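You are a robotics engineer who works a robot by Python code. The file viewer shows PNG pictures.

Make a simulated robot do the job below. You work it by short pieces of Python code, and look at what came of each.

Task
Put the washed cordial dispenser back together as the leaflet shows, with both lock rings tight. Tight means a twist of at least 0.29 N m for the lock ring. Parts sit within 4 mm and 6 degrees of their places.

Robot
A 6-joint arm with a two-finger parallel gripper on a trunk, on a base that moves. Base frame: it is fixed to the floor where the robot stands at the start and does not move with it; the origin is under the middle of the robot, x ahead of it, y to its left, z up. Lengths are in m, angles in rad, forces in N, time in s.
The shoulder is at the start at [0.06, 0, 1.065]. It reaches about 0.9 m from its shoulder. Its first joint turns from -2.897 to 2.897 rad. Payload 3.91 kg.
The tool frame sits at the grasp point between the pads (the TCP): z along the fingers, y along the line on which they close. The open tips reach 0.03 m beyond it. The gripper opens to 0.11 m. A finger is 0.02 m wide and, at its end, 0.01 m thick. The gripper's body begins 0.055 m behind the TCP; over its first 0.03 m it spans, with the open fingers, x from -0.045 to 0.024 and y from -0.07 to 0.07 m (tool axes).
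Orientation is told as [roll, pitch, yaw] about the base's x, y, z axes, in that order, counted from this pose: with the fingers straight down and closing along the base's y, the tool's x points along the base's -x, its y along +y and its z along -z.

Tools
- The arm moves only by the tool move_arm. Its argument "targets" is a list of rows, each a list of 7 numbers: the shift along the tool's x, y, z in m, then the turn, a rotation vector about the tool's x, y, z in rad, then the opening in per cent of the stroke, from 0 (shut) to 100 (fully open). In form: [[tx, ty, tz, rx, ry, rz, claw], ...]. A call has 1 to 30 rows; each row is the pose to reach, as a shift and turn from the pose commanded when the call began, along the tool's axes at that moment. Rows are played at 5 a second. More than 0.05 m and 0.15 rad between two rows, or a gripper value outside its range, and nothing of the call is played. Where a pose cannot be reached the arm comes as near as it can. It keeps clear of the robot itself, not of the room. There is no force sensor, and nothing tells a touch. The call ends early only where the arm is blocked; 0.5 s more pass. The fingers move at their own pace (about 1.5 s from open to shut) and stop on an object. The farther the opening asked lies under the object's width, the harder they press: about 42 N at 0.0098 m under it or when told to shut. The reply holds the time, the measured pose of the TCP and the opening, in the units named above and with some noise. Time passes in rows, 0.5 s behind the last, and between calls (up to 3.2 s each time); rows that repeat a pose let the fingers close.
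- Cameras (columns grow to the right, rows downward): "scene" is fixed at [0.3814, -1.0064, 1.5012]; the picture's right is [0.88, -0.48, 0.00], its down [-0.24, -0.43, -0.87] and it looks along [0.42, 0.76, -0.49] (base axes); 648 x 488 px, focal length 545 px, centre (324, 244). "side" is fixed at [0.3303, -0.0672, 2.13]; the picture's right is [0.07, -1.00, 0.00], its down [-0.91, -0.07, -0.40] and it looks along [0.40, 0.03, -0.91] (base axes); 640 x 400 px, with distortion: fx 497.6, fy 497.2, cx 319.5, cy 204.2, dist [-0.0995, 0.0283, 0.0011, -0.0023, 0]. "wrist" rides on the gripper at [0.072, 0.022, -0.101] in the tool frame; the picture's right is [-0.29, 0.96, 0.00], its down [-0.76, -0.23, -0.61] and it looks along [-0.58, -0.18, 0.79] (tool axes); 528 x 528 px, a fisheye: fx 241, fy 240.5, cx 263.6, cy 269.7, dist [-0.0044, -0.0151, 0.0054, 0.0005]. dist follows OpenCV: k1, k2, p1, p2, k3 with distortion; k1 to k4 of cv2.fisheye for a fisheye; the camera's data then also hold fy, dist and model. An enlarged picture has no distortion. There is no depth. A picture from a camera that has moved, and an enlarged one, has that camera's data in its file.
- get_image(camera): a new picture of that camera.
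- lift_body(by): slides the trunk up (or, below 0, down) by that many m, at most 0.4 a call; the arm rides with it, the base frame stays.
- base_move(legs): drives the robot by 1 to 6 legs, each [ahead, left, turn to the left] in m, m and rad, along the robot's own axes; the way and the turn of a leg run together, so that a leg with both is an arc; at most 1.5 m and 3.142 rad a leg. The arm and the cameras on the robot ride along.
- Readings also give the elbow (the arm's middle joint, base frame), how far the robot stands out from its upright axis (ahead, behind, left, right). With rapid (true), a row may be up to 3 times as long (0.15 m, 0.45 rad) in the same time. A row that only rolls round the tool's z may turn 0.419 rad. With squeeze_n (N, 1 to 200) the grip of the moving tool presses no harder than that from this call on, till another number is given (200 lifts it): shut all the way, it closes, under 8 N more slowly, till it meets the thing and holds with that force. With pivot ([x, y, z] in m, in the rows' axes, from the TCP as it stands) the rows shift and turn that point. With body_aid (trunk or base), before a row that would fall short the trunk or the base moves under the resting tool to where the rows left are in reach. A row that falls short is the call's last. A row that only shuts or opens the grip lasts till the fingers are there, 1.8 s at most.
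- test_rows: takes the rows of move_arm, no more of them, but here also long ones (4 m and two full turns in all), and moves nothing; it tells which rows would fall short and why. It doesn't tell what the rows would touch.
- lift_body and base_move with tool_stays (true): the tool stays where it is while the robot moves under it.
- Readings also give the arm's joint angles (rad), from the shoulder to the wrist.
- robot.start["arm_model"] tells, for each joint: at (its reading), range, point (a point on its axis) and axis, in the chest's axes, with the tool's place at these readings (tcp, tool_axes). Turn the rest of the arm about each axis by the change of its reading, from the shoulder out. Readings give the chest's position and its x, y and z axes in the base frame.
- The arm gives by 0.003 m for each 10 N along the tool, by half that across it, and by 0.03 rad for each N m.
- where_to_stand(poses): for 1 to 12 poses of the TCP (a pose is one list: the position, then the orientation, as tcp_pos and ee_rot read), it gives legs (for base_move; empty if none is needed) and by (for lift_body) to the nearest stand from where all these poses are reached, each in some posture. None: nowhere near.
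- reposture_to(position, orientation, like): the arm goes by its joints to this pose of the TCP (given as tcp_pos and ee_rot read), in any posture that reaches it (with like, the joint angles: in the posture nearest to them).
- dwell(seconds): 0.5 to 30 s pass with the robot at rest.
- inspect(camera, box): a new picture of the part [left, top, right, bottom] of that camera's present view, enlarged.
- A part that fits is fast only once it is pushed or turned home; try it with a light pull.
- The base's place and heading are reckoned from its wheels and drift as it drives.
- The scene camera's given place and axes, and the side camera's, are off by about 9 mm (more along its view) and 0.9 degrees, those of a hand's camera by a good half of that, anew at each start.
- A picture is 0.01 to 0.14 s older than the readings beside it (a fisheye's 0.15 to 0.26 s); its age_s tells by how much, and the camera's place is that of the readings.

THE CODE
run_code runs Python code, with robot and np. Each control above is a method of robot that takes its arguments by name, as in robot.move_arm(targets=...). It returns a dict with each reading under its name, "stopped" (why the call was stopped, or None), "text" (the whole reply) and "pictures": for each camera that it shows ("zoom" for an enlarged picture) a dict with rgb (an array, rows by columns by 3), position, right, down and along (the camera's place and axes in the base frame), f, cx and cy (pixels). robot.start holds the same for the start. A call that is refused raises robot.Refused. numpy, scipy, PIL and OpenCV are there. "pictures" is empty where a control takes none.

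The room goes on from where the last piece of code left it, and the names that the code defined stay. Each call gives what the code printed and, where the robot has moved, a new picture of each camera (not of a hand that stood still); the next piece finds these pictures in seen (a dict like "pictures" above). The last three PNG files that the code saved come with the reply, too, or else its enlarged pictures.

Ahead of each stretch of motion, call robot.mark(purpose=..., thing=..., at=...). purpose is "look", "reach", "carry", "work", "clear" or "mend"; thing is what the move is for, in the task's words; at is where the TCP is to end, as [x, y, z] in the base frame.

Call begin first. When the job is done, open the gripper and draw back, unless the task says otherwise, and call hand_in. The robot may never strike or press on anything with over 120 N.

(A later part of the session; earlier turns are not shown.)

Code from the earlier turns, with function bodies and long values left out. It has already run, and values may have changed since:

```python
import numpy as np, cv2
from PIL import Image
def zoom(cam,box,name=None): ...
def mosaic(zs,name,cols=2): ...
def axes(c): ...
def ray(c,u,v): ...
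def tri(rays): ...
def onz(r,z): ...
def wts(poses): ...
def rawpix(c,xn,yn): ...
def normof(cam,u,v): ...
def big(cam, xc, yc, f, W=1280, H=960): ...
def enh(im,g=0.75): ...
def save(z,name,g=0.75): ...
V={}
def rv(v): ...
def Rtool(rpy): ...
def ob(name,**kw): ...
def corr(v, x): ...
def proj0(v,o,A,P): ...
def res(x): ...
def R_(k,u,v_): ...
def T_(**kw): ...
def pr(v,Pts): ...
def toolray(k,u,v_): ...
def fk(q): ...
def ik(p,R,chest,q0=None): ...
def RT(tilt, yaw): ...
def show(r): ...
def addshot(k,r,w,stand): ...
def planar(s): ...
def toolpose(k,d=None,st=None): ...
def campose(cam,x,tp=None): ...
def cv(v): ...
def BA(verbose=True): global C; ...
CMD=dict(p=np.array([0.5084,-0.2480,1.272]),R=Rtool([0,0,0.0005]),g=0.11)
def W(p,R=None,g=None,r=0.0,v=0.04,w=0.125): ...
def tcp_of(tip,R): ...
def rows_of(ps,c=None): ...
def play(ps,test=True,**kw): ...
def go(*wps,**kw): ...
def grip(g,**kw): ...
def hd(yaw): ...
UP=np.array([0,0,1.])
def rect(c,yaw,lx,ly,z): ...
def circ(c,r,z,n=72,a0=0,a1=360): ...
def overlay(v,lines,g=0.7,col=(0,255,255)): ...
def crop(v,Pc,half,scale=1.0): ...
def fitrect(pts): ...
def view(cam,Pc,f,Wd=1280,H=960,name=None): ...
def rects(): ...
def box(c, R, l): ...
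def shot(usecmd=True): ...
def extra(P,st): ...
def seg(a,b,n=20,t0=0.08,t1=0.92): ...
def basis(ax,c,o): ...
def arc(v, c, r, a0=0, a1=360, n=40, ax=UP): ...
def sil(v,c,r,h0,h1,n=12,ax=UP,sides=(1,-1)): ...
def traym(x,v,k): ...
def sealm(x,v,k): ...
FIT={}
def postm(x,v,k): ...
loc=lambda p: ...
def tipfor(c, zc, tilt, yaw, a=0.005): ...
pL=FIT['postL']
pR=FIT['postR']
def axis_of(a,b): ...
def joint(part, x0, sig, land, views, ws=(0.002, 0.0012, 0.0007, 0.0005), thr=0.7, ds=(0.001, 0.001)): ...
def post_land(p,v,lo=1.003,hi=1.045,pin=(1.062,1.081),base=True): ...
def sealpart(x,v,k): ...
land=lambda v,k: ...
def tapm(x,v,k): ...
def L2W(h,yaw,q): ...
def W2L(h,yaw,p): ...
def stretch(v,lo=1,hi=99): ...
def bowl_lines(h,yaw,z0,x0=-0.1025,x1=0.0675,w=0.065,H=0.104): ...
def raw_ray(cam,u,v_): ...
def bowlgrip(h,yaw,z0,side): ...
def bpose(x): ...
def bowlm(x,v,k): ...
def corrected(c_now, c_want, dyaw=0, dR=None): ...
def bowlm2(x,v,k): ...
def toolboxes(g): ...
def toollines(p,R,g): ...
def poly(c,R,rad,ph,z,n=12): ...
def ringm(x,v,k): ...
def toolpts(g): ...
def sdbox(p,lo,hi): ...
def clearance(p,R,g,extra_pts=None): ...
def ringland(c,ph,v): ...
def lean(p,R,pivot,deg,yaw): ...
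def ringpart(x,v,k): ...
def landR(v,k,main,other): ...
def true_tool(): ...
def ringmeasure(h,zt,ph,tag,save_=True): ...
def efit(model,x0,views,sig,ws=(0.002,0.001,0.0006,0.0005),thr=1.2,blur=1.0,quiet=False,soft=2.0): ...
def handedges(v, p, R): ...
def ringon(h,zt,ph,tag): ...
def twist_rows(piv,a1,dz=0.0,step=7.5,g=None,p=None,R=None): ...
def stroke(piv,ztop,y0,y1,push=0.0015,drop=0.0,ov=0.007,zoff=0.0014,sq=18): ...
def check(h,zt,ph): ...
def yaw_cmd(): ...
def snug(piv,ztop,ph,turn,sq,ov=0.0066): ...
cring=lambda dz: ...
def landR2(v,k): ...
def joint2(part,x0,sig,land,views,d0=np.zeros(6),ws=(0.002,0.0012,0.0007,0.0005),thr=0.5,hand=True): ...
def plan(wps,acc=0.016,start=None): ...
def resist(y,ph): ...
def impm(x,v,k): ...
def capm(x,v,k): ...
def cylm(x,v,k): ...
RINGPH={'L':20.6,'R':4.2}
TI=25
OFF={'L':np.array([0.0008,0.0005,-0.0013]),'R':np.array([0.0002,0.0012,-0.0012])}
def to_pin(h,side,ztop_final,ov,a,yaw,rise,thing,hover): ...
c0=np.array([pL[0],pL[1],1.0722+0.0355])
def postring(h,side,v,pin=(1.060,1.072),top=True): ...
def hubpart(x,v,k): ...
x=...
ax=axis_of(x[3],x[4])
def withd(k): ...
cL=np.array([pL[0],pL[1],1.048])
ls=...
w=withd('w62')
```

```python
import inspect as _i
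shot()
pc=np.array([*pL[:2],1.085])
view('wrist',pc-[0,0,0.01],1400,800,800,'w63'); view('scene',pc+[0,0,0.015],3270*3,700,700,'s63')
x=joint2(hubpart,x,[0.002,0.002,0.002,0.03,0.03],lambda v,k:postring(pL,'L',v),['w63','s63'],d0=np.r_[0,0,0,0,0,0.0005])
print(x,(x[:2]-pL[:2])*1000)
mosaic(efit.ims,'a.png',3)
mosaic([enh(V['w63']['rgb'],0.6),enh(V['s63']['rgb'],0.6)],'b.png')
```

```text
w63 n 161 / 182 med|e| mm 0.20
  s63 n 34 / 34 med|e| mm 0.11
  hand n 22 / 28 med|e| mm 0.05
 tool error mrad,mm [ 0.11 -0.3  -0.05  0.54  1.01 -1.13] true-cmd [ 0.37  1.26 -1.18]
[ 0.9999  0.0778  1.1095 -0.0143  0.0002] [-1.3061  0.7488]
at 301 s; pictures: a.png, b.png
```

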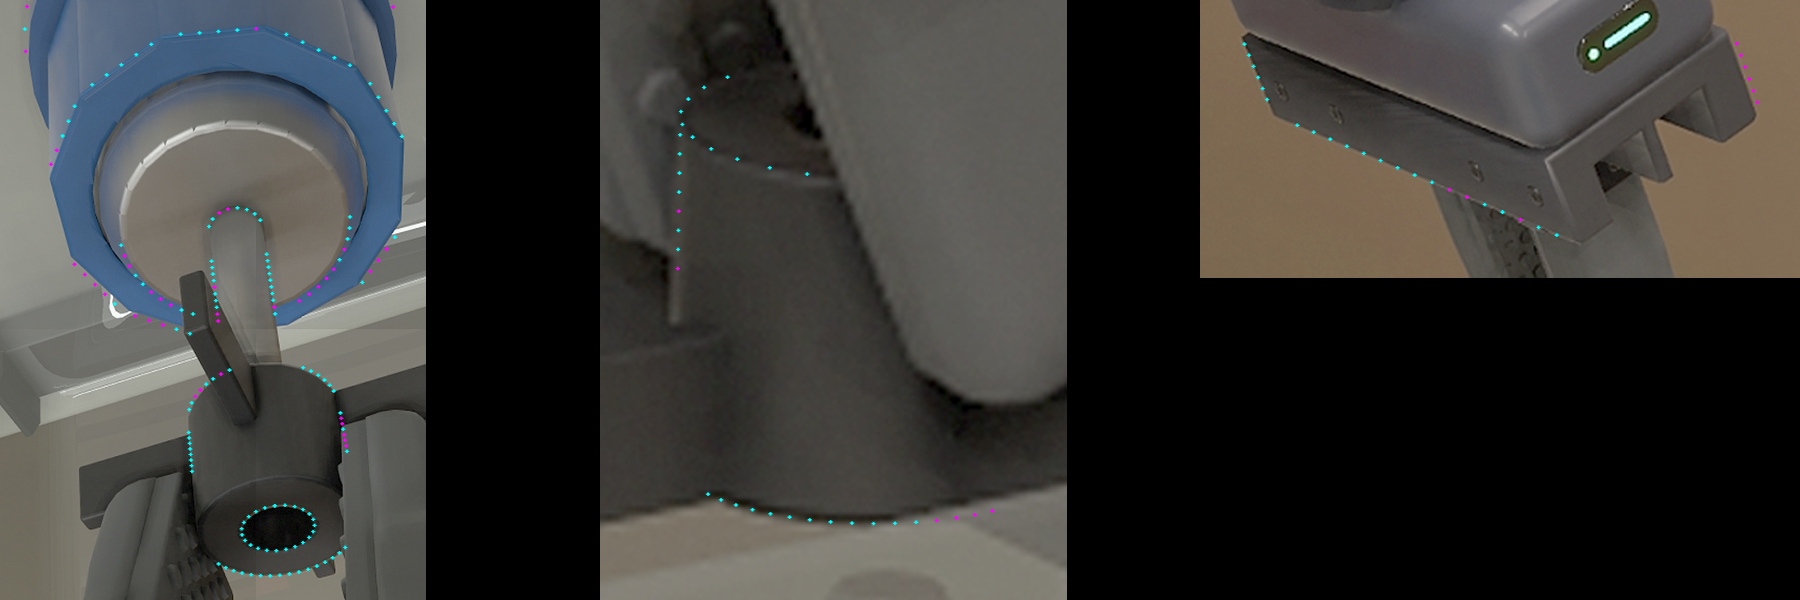

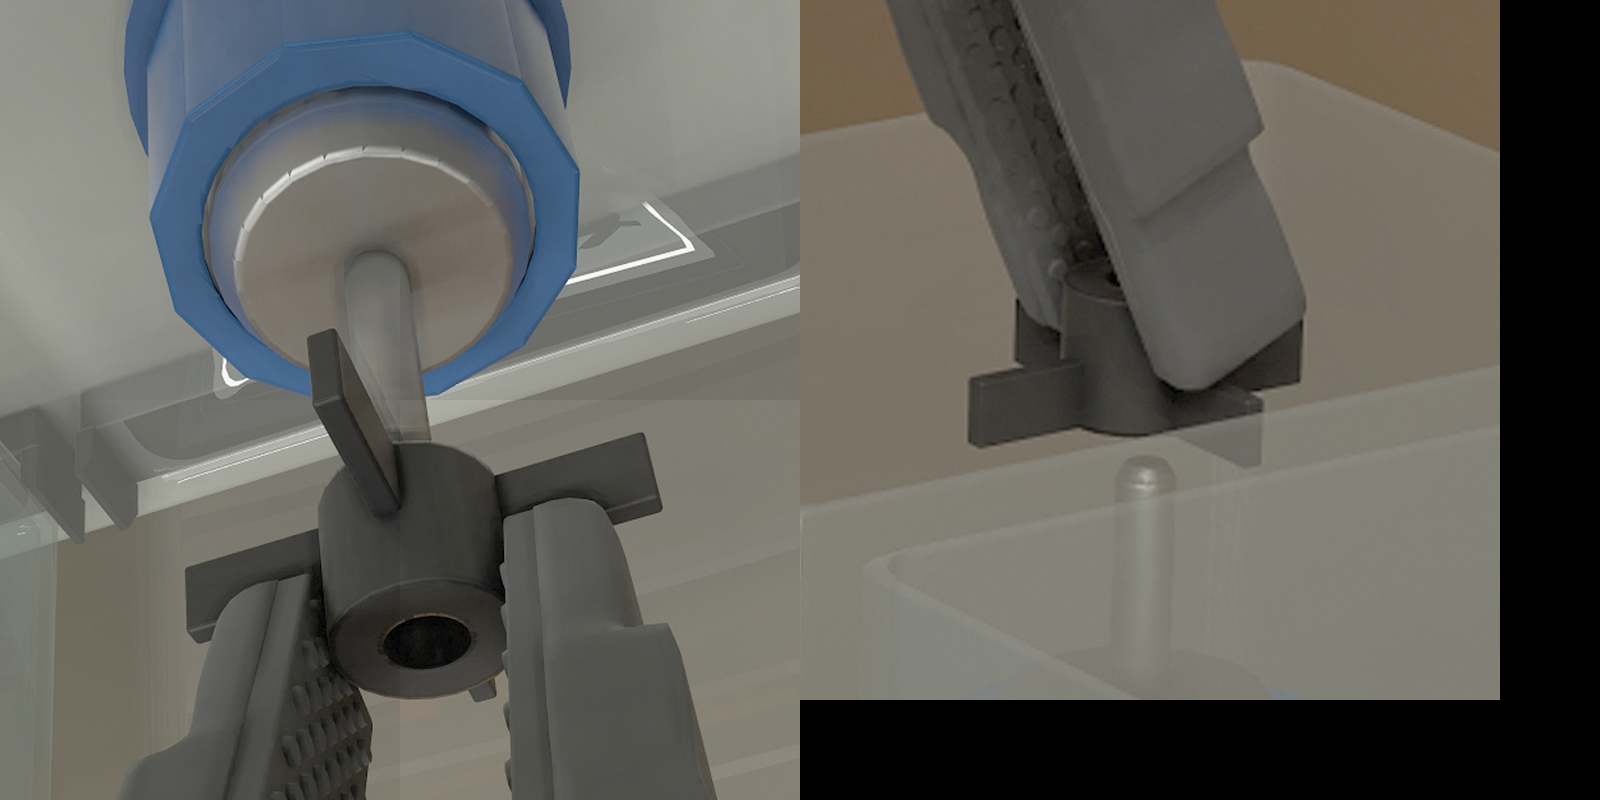

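```python
cB=np.array([0.9998,0.0778,1.1095])
p1,R1=corrected(cB,[pL[0],pL[1],1.1095-0.003])
pE=p1-(1.1065-1.0722+0.0005)*UP
robot.mark(purpose='carry',thing='impeller',at=pE.tolist())
go(W(p1,R1,v=0.003),W(p1-0.011*UP,v=0.004))
shot()
view('wrist',pc-[0,0,0.01],1400,800,800,'w64'); view('scene',pc+[0,0,0.005],3270*3,700,700,'s64')
mosaic([enh(V['w64']['rgb'],0.6),enh(V['s64']['rgb'],0.6)],'b.png')
```

```text
n 5 t 302.3 tcp [0.992, 0.0753, 1.1187] err mm [-1.1  0.5  0.3] mrad [-0.  0.  0.] open 0.0193 q [-0.23  1.14  0.4  -0.06  1.17  0.14] chest z 1.1456
at 302 s; pictures: scene, wrist, side, b.png
```

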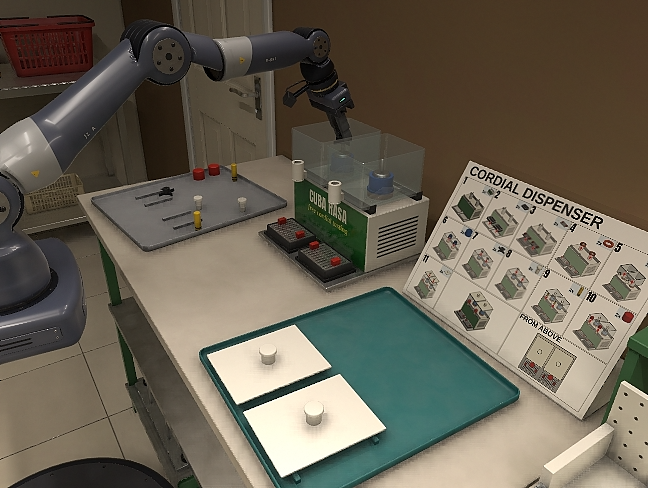

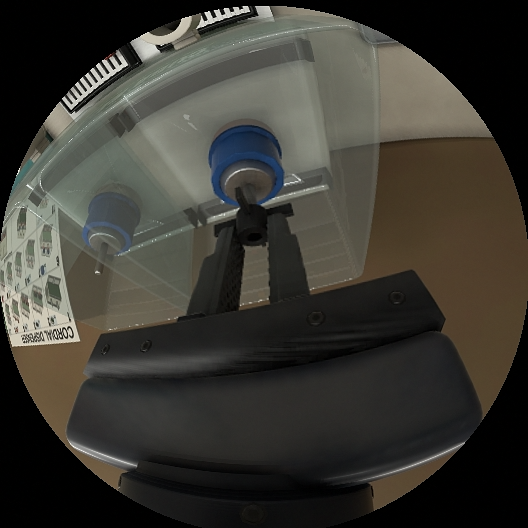

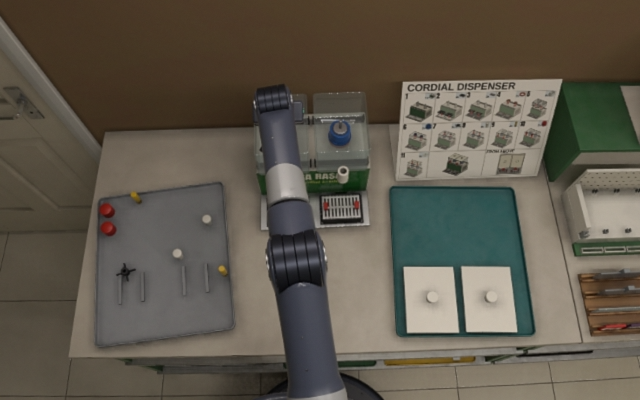

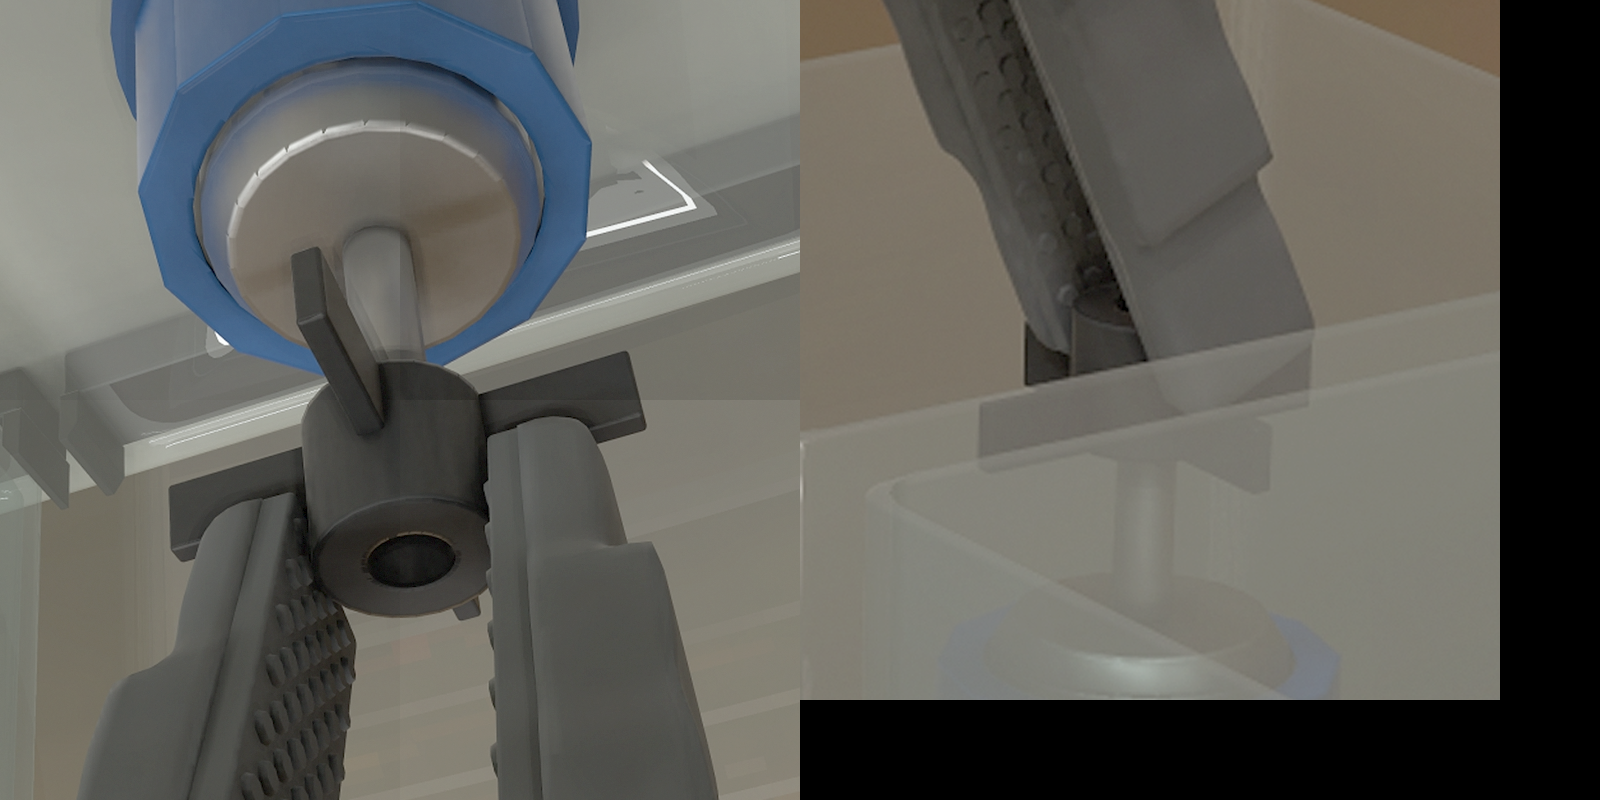

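```python
print(clearance(pE,CMD['R'],0.034))
go(W(pE+0.003*UP,v=0.009),W(pE-0.0005*UP,v=0.003))
shot()
view('wrist',pc-[0,0,0.02],1400,800,800,'w65'); view('scene',pc-[0,0,0.015],3270*3,700,700,'s65')
mosaic([enh(V['w65']['rgb'],0.6),enh(V['s65']['rgb'],0.6)],'b.png')
x=joint2(hubpart,np.r_[pL[:2],1.0722,0,0],[0.002,0.002,0.002,0.03,0.03],lambda v,k:postring(pL,'L',v,None,False),['w65'],d0=joint.d)
print(x); mosaic(efit.ims,'a.png',3)
```

```text
(0.021, 6)
n 5 t 303.6 tcp [0.9923, 0.0754, 1.0942] err mm [-0.8  0.6  0.1] mrad [ 1. -1.  3.] open 0.0193 q [-0.23  1.15  0.45 -0.06  1.1   0.14] chest z 1.1456
  w65 n 109 / 134 med|e| mm 0.11
  hand n 26 / 28 med|e| mm 0.21
 tool error mrad,mm [ 0.41  0.26 -0.36 -0.01  0.68 -0.29] true-cmd [-0.4   0.75 -0.22]
[ 1.0019  0.0764  1.0713 -0.0125  0.0136]
at 304 s; pictures: scene, wrist, side, b.png, a.png
```

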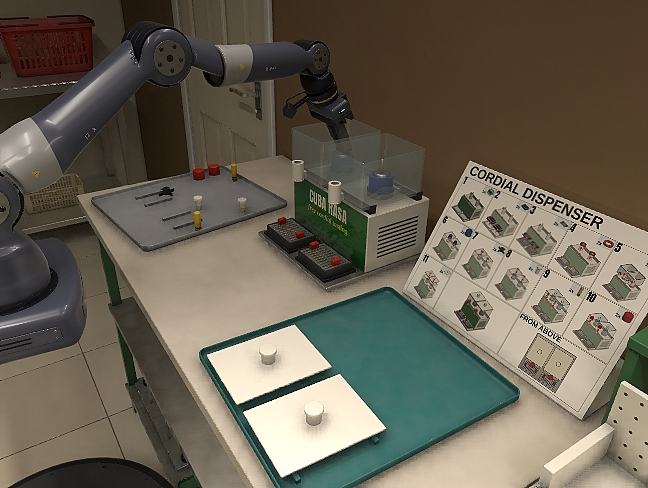

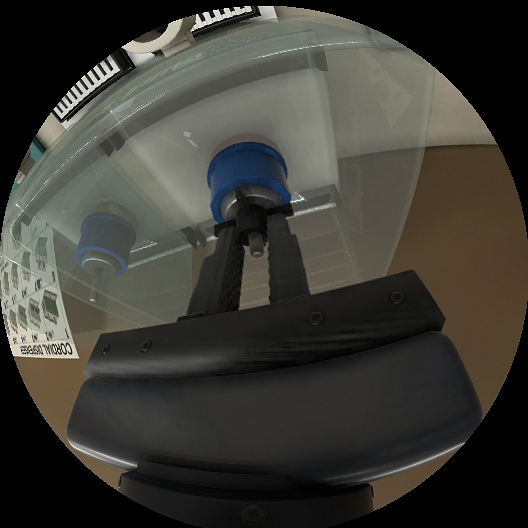

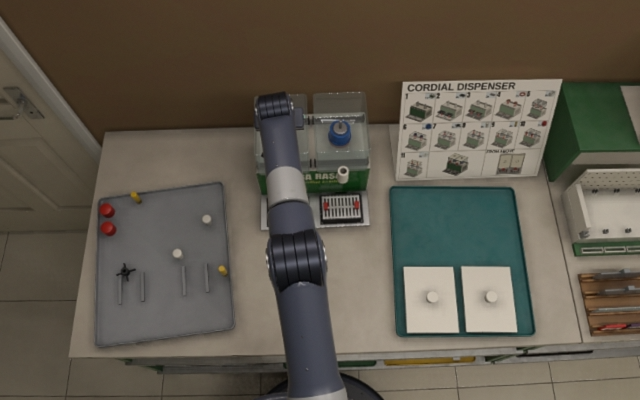

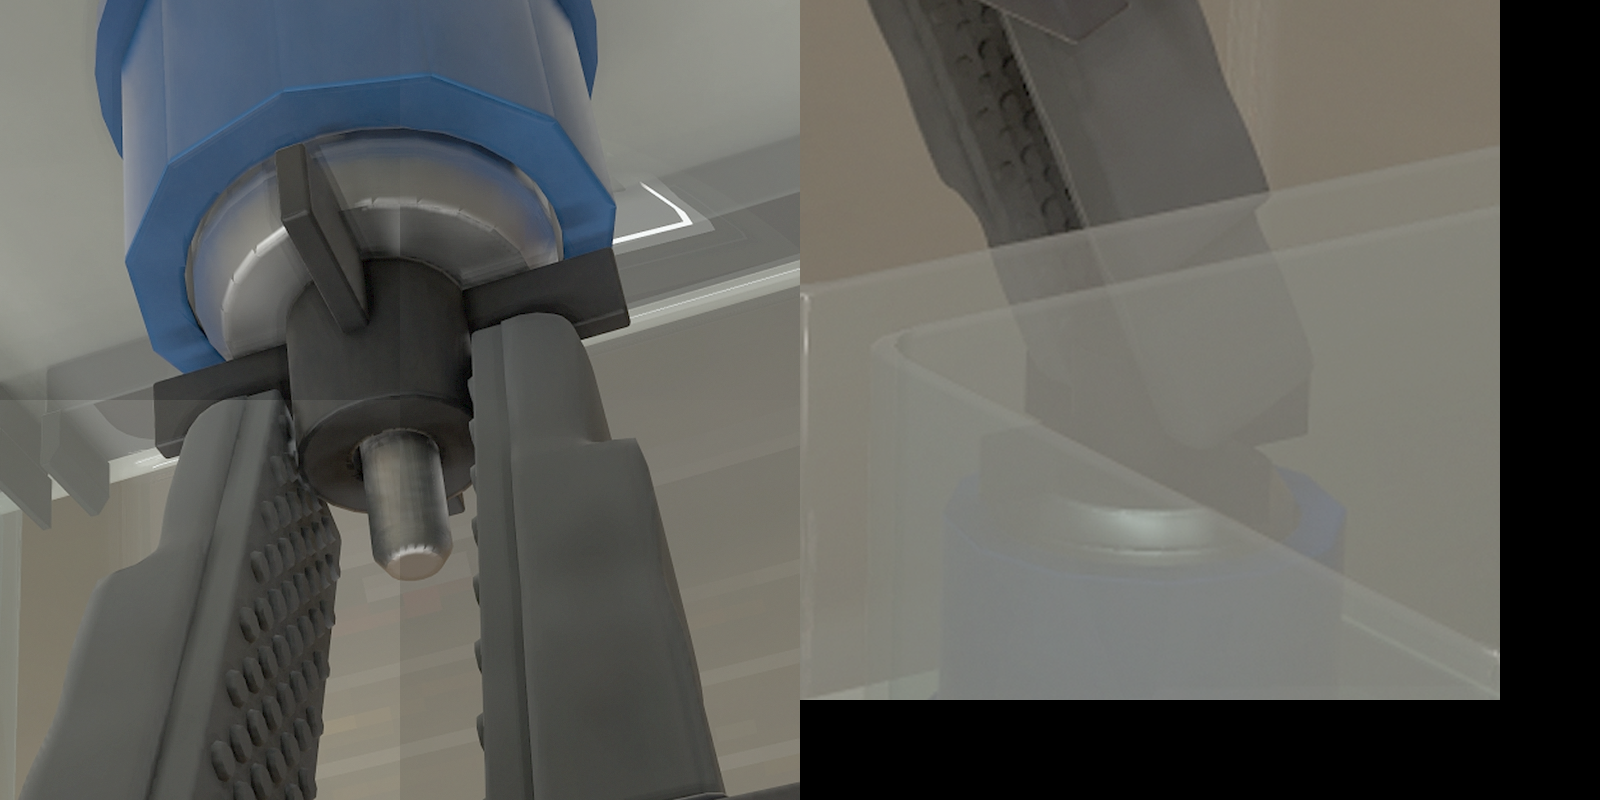

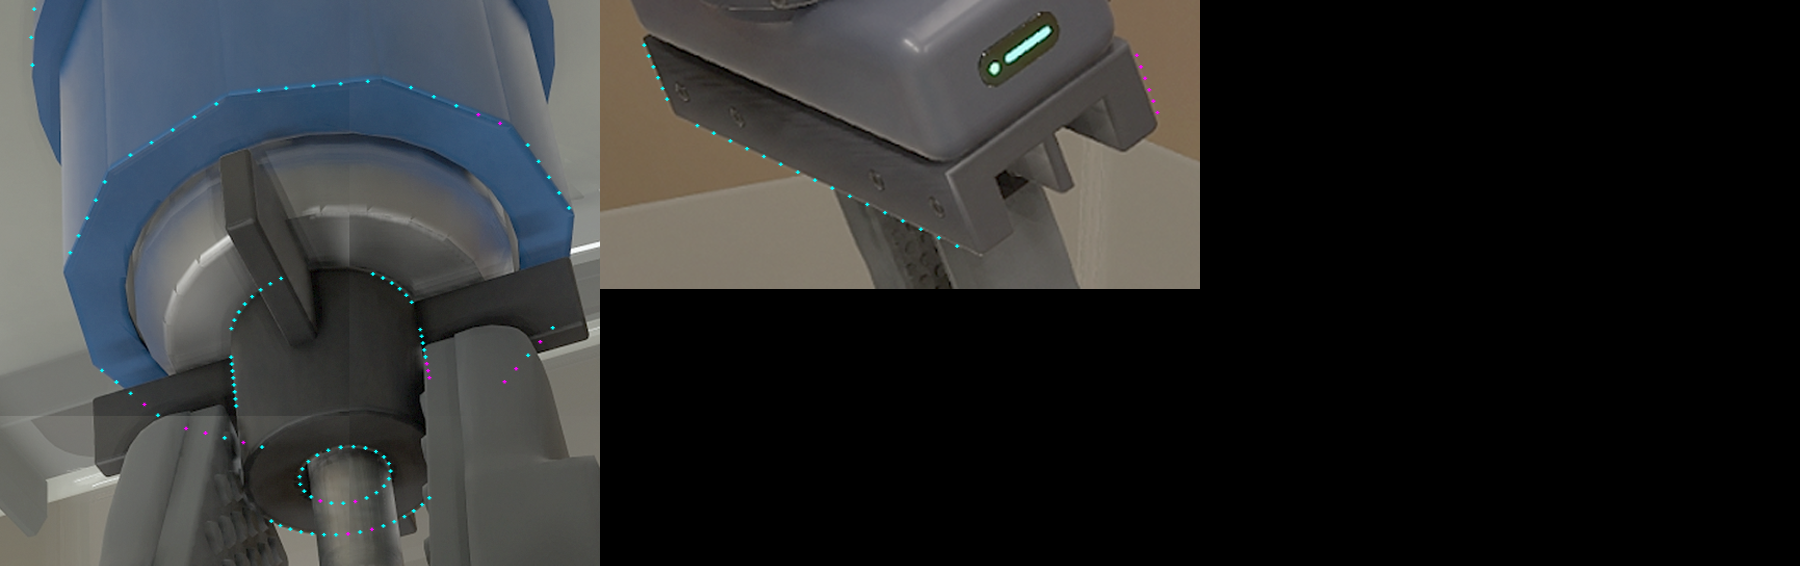

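```python
cA=np.array(FIT['impA'][:3]); print(cA,FIT['impAph'])
pG,RG=tipfor(cA,cA[2]-0.0065+0.0015,25,23,0.005)
p0=CMD['p'].copy(); pr_=p0-0.115*CMD['R'][:,2]
robot.mark(purpose='clear',thing='impeller',at=pr_.tolist())
grip(0.032)
ps=plan([W(p0-0.03*CMD['R'][:,2],v=0.02,r=0.01),W(pr_,r=0.05),W([0.76,0.30,1.14],RT(25,18),r=0.12),W(pG+0.085*UP,RG,r=0.04),W(pG+0.028*UP,RG,v=0.02)])
print(min(clearance(p,R,g) for p,R,g in ps), len(ps))
play(ps[:4])
robot.mark(purpose='reach',thing='impeller',at=pG.tolist())
play(ps[4:])
shot()
view('wrist',cA,1400,800,800,'w66'); view('scene',cA+[0,0,0.005],3270*3,700,700,'s66')
mosaic([enh(V['w66']['rgb'],0.6),enh(V['s66']['rgb'],0.6)],'b.png')
```

```text
[0.6523 0.4745 0.8706] 23.146847896512902
n 1 t 304.2 tcp [0.9932, 0.0747, 1.094] err mm [ 0.1 -0.1 -0.1] mrad [-2. -1.  0.] open 0.0324 q [-0.23  1.16  0.44 -0.06  1.11  0.14] chest z 1.1456
(0.0286, 4) 23
n 4 t 305.5 tcp [0.9507, 0.0747, 1.1768] err mm [-1.4  1.2 -0.3] mrad [-1. -1.  1.] open 0.0324 q [-0.25  0.95  0.6  -0.07  1.17  0.15] chest z 1.1455
n 19 t 310.0 tcp [0.6465, 0.4714, 0.9233] err mm [ 1.2 -0.1 -1.7] mrad [ 2. -2. -3.] open 0.0324 q [-1.05  1.19  0.92 -0.4   0.71  0.92] chest z 1.1464
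at 310 s; pictures: scene, wrist, side, b.png
```

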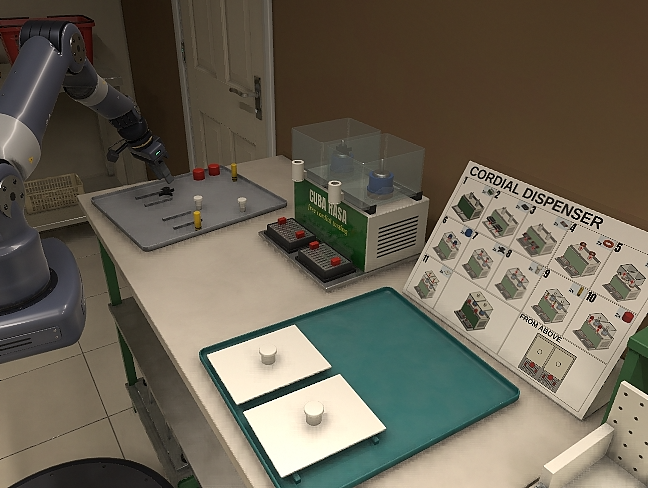

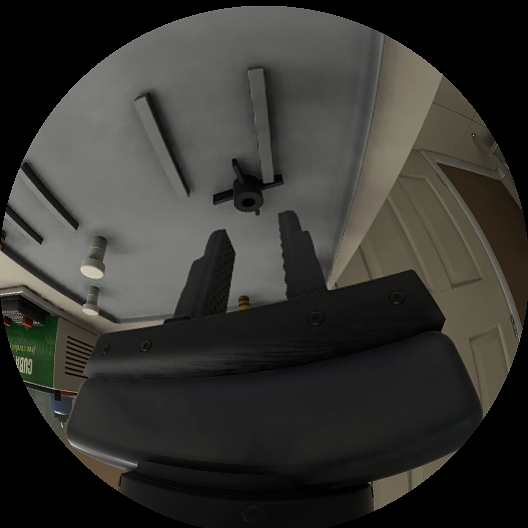

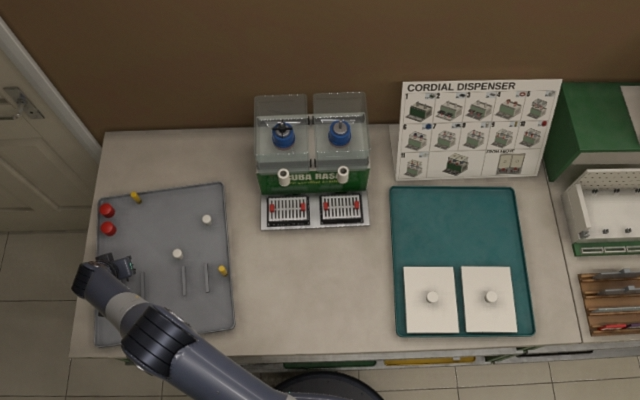

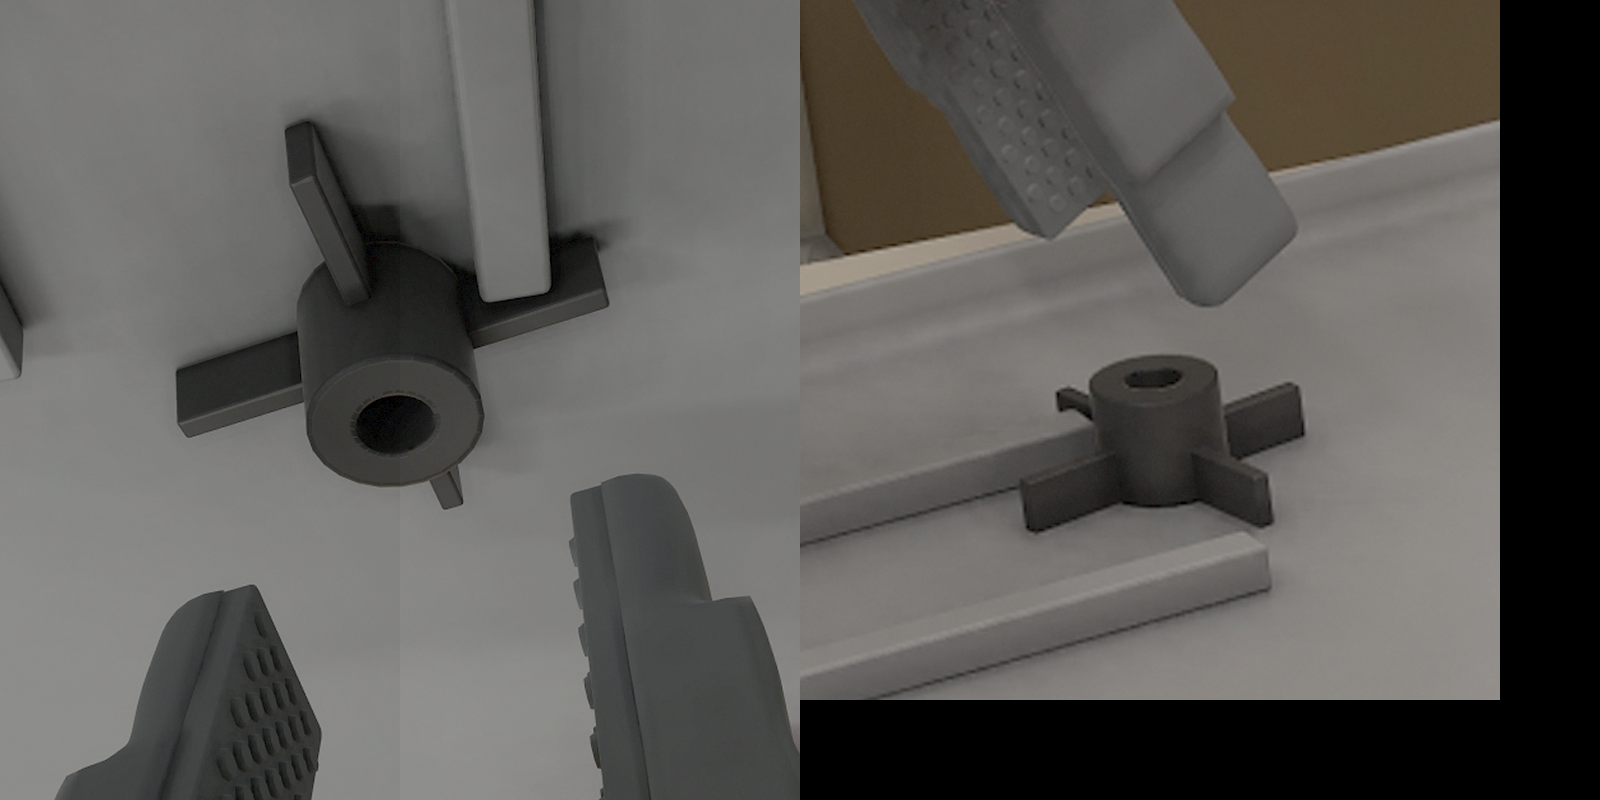

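```python
def hubfree(x,v,k):
    c=x[:3]; r=0.0099
    if v['cam']=='wrist': return np.concatenate([arc(v,c,r,100,260,20),arc(v,c,0.0045,0,360,24),sil(v,c,r,-0.008,-0.002,8),arc(v,c-0.018*UP,r,-70,-35,6)])
    return np.concatenate([sil(v,c,r,-0.007,-0.001,8),arc(v,c-0.018*UP,r,-35,25,12),arc(v,c,r,100,260,16)])
none=lambda v,k: np.zeros((0,2,3))
x=joint2(hubfree,cA,[0.002]*3,none,['w66','s66'],d0=np.r_[0,0,0,0,0,-0.001]); print(x,(x-cA)*1000); mosaic(efit.ims,'a.png',3)
tp,tR=true_tool(); print('rel in tool',tR.T@(x-tp), 'wanted', RG.T@(cA-(pG-0.0015*UP)-0.028*UP))
```

```text
w66 n 66 / 66 med|e| mm 0.05
  s66 n 44 / 44 med|e| mm 0.10
  hand n 28 / 28 med|e| mm 0.29
 tool error mrad,mm [-0.01  0.91 -0.02 -1.26  0.12 -2.22] true-cmd [-0.89  0.07 -2.84]
[0.6522 0.474  0.8709] [-0.1211 -0.5441  0.3274]
rel in tool [ 0.0143 -0.0009  0.0499] wanted [0.0154 0.     0.0512]
at 310 s; pictures: a.png
```

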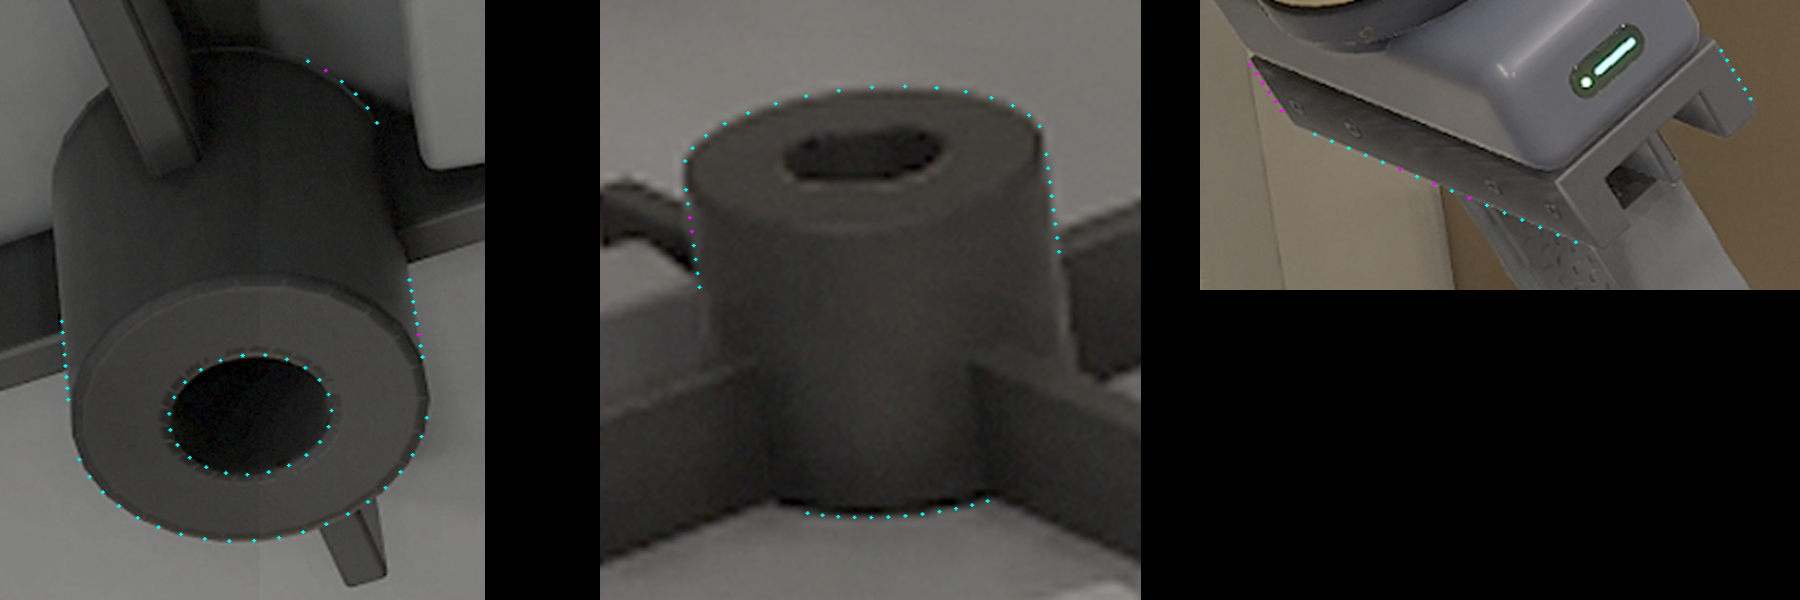

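```python
cA=x.copy(); off=tp-CMD['p']
pG,RG=tipfor(cA,cA[2]-0.0072,25,23,0.005); pG=pG-off
robot.mark(purpose='reach',thing='impeller',at=pG.tolist())
go(W(pG,RG,v=0.012)); r=grip(0,squeeze_n=15)
assert 0.017<r['opening']<0.022
pD,RD=tipfor(pR,1.0722-0.0075,25,6,0.005); pD-=OFF['R']
robot.mark(purpose='carry',thing='impeller',at=pD.tolist())
p0=CMD['p'].copy(); zc=pD[2]+0.08
ps=plan([W(p0+0.02*UP,v=0.012,r=0.005),W(p0+0.14*UP,r=0.1),W([0.83,0.05,zc],RT(25,10),r=0.1),W([*(pD-0.012*hd(6))[:2],zc-0.004],RD,r=0.025,v=0.035),W(pD+0.0365*UP,RD,v=0.012)])
def imp_pts(p,R,c_rel):
    c=p+R@c_rel; return np.concatenate([circ(c,0.027,c[2]-0.018,24)])
crel=RG.T@(cA-pG)
print(min(clearance(p,R,0.02,imp_pts(p,R,crel)) for p,R,g in ps),len(ps))
play(ps)
shot(); pc=np.array([*pR[:2],1.085])
view('wrist',pc-[0,0,0.01],1400,800,800,'w67'); view('scene',pc+[0,0,0.015],3270*3,700,700,'s67')
x=joint2(hubpart,np.r_[CMD['p']+OFF['R']+CMD['R']@(RG.T@(cA-pG-off)),0,0],[0.002,0.002,0.002,0.03,0.03],lambda v,k:postring(pR,'R',v),['w67','s67'],d0=np.r_[0,0,0,OFF['R']])
print(x,(x[:2]-pR[:2])*1000)
mosaic(efit.ims,'a.png',3)
mosaic([enh(V['w67']['rgb'],0.6),enh(V['s67']['rgb'],0.6)],'b.png')
```

```text
n 4 t 311.1 tcp [0.6469, 0.47, 0.8967] err mm [ 0.9 -0.9 -1.3] mrad [ 2. -2. -3.] open 0.0324 q [-1.05  1.24  0.91 -0.42  0.68  0.94] chest z 1.1464
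n 1 t 312.7 tcp [0.6472, 0.4703, 0.8967] err mm [ 1.2 -0.6 -1.3] mrad [-6.  1. -3.] open 0.0192 q [-1.05  1.25  0.9  -0.42  0.69  0.93] chest z 1.1464
(0.0155, -1) 28
n 28 t 319.1 tcp [1.0112, -0.0688, 1.1342] err mm [-0.1  1.   0.4] mrad [-7.  1. -4.] open 0.0192 q [-0.01  1.14  0.35  0.03  1.21 -0.1 ] chest z 1.1467
  w67 n 159 / 182 med|e| mm 0.12
  s67 n 34 / 34 med|e| mm 0.22
  hand n 17 / 28 med|e| mm 0.30
 tool error mrad,mm [-0.01 -0.99 -0.02  1.94  0.41 -1.37] true-cmd [ 1.74  0.76 -1.11]
[ 1.0208 -0.0684  1.1077 -0.0118  0.0063] [ 1.7276 -0.6688]
at 319 s; pictures: scene, wrist, side, a.png, b.png
```

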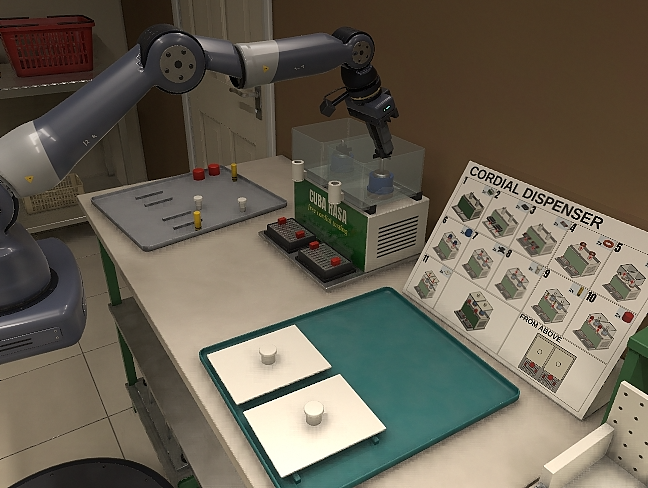

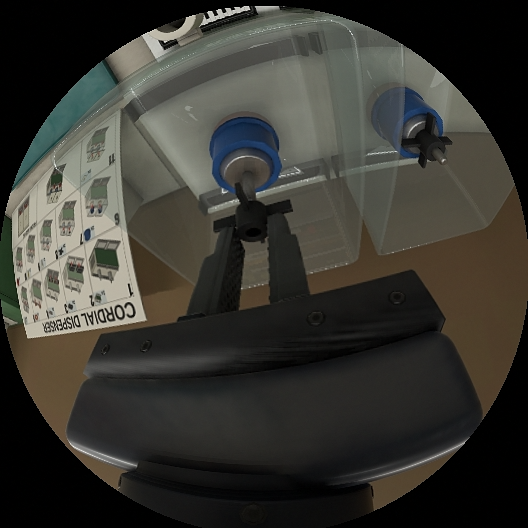

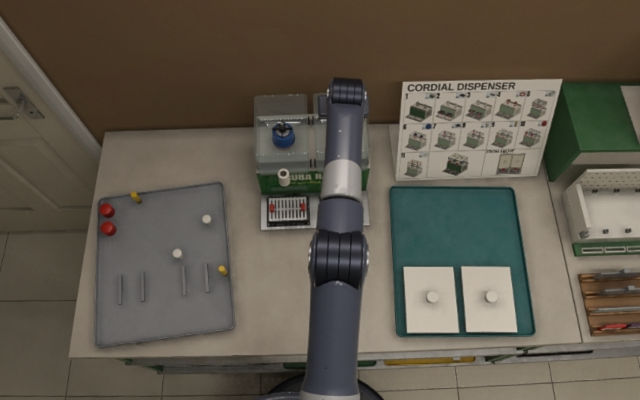

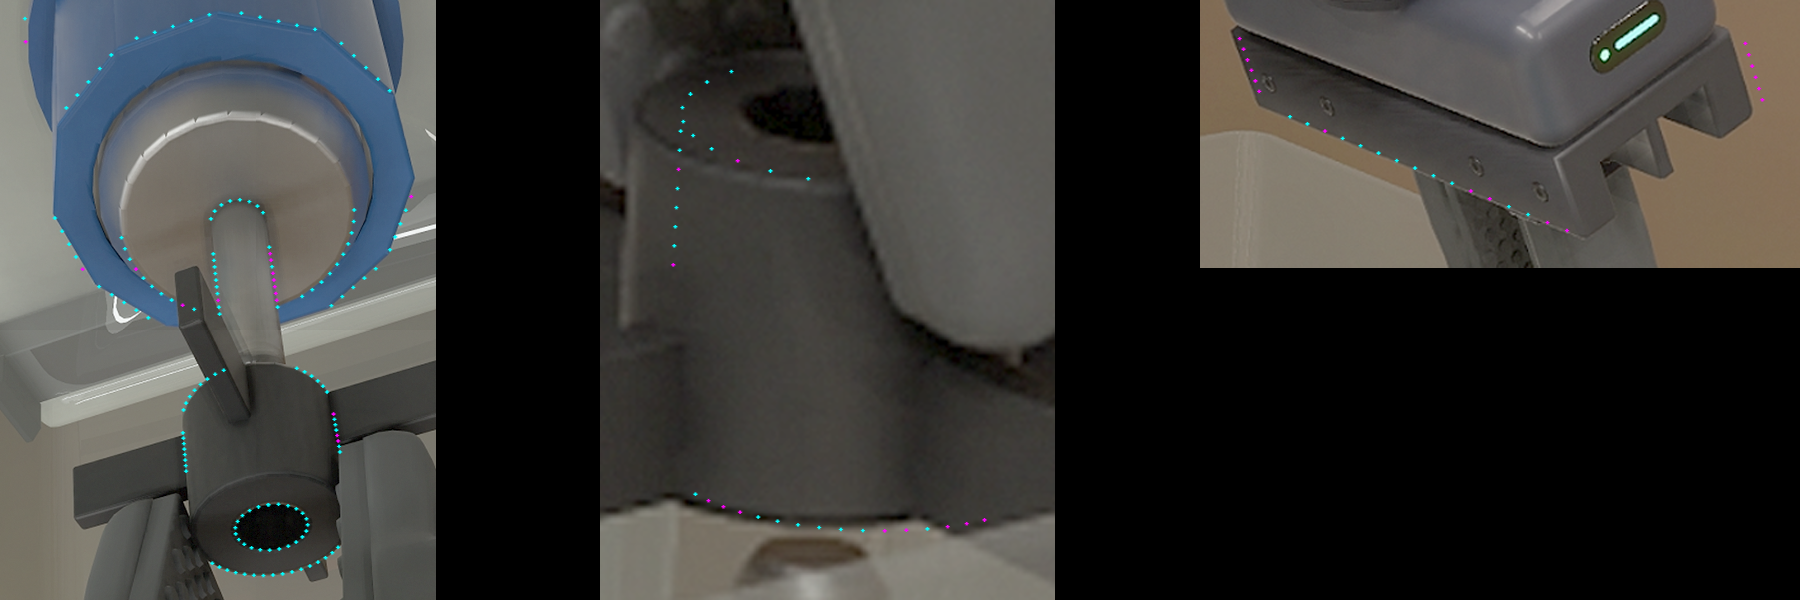

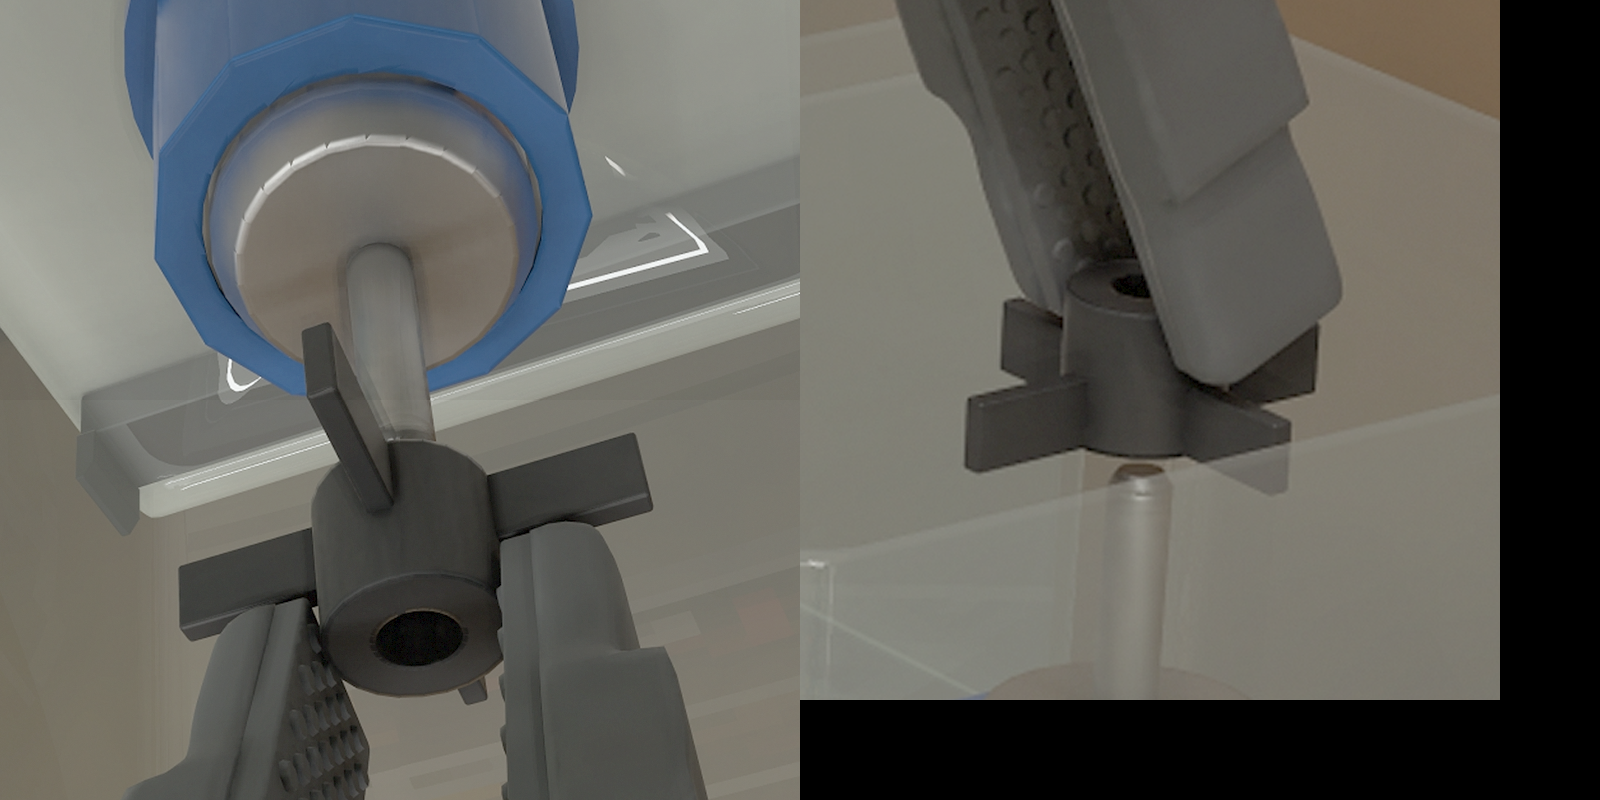

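```python
def hubpart2(x,v,k):
    c=x[:3]; ax=axis_of(x[3],x[4]); r=0.0099
    if v['cam']=='wrist': return hubpart(x,v,k)
    return np.concatenate([sil(v,c,r,-0.008,-0.001,12,ax,(-1,)),arc(v,c-0.018*ax,r,-35,35,16,ax),arc(v,c,r,-130,-20,10,ax),arc(v,c,0.0045,-170,-20,10,ax)])
x=joint2(hubpart2,np.r_[1.0187,-0.0683,1.1087,0,0],[0.001,0.001,0.001,0.015,0.015],lambda v,k:postring(pR,'R',v),['w67','s67'],d0=np.r_[0,0,0,0.0,0.0005,-0.0005],ws=(0.0008,0.0006,0.0005))
print(x,(x[:2]-pR[:2])*1000)
mosaic(efit.ims,'a.png',3)
def cyl_lines(v,c,r,z0,z1):
    s=sil(v,np.array([c[0],c[1],0]),r,z0,z1,2)[:,0]; return [circ(c,r,z0),circ(c,r,z1),s[:2],s[2:]]
vs=cv(V['s67']); vw=withd('w67')
mosaic([overlay(v,cyl_lines(v,pR,0.004,1.0542,1.083)+cyl_lines(v,x,0.0099,x[2]-0.018,x[2])+[circ(x,0.0045,x[2]),circ(pR,0.0169,1.0542)],0.6) for v in(vw,vs)],'b.png')
```

```text
w67 n 150 / 182 med|e| mm 0.15
  s67 n 47 / 48 med|e| mm 0.10
  hand n 23 / 28 med|e| mm 0.13
 tool error mrad,mm [-0.14 -0.24  0.02  0.52  0.53 -1.37] true-cmd [ 0.33  0.87 -1.11]
[ 1.0186 -0.0683  1.1082 -0.0128 -0.0022] [-0.4892 -0.5035]
at 319 s; pictures: a.png, b.png
```

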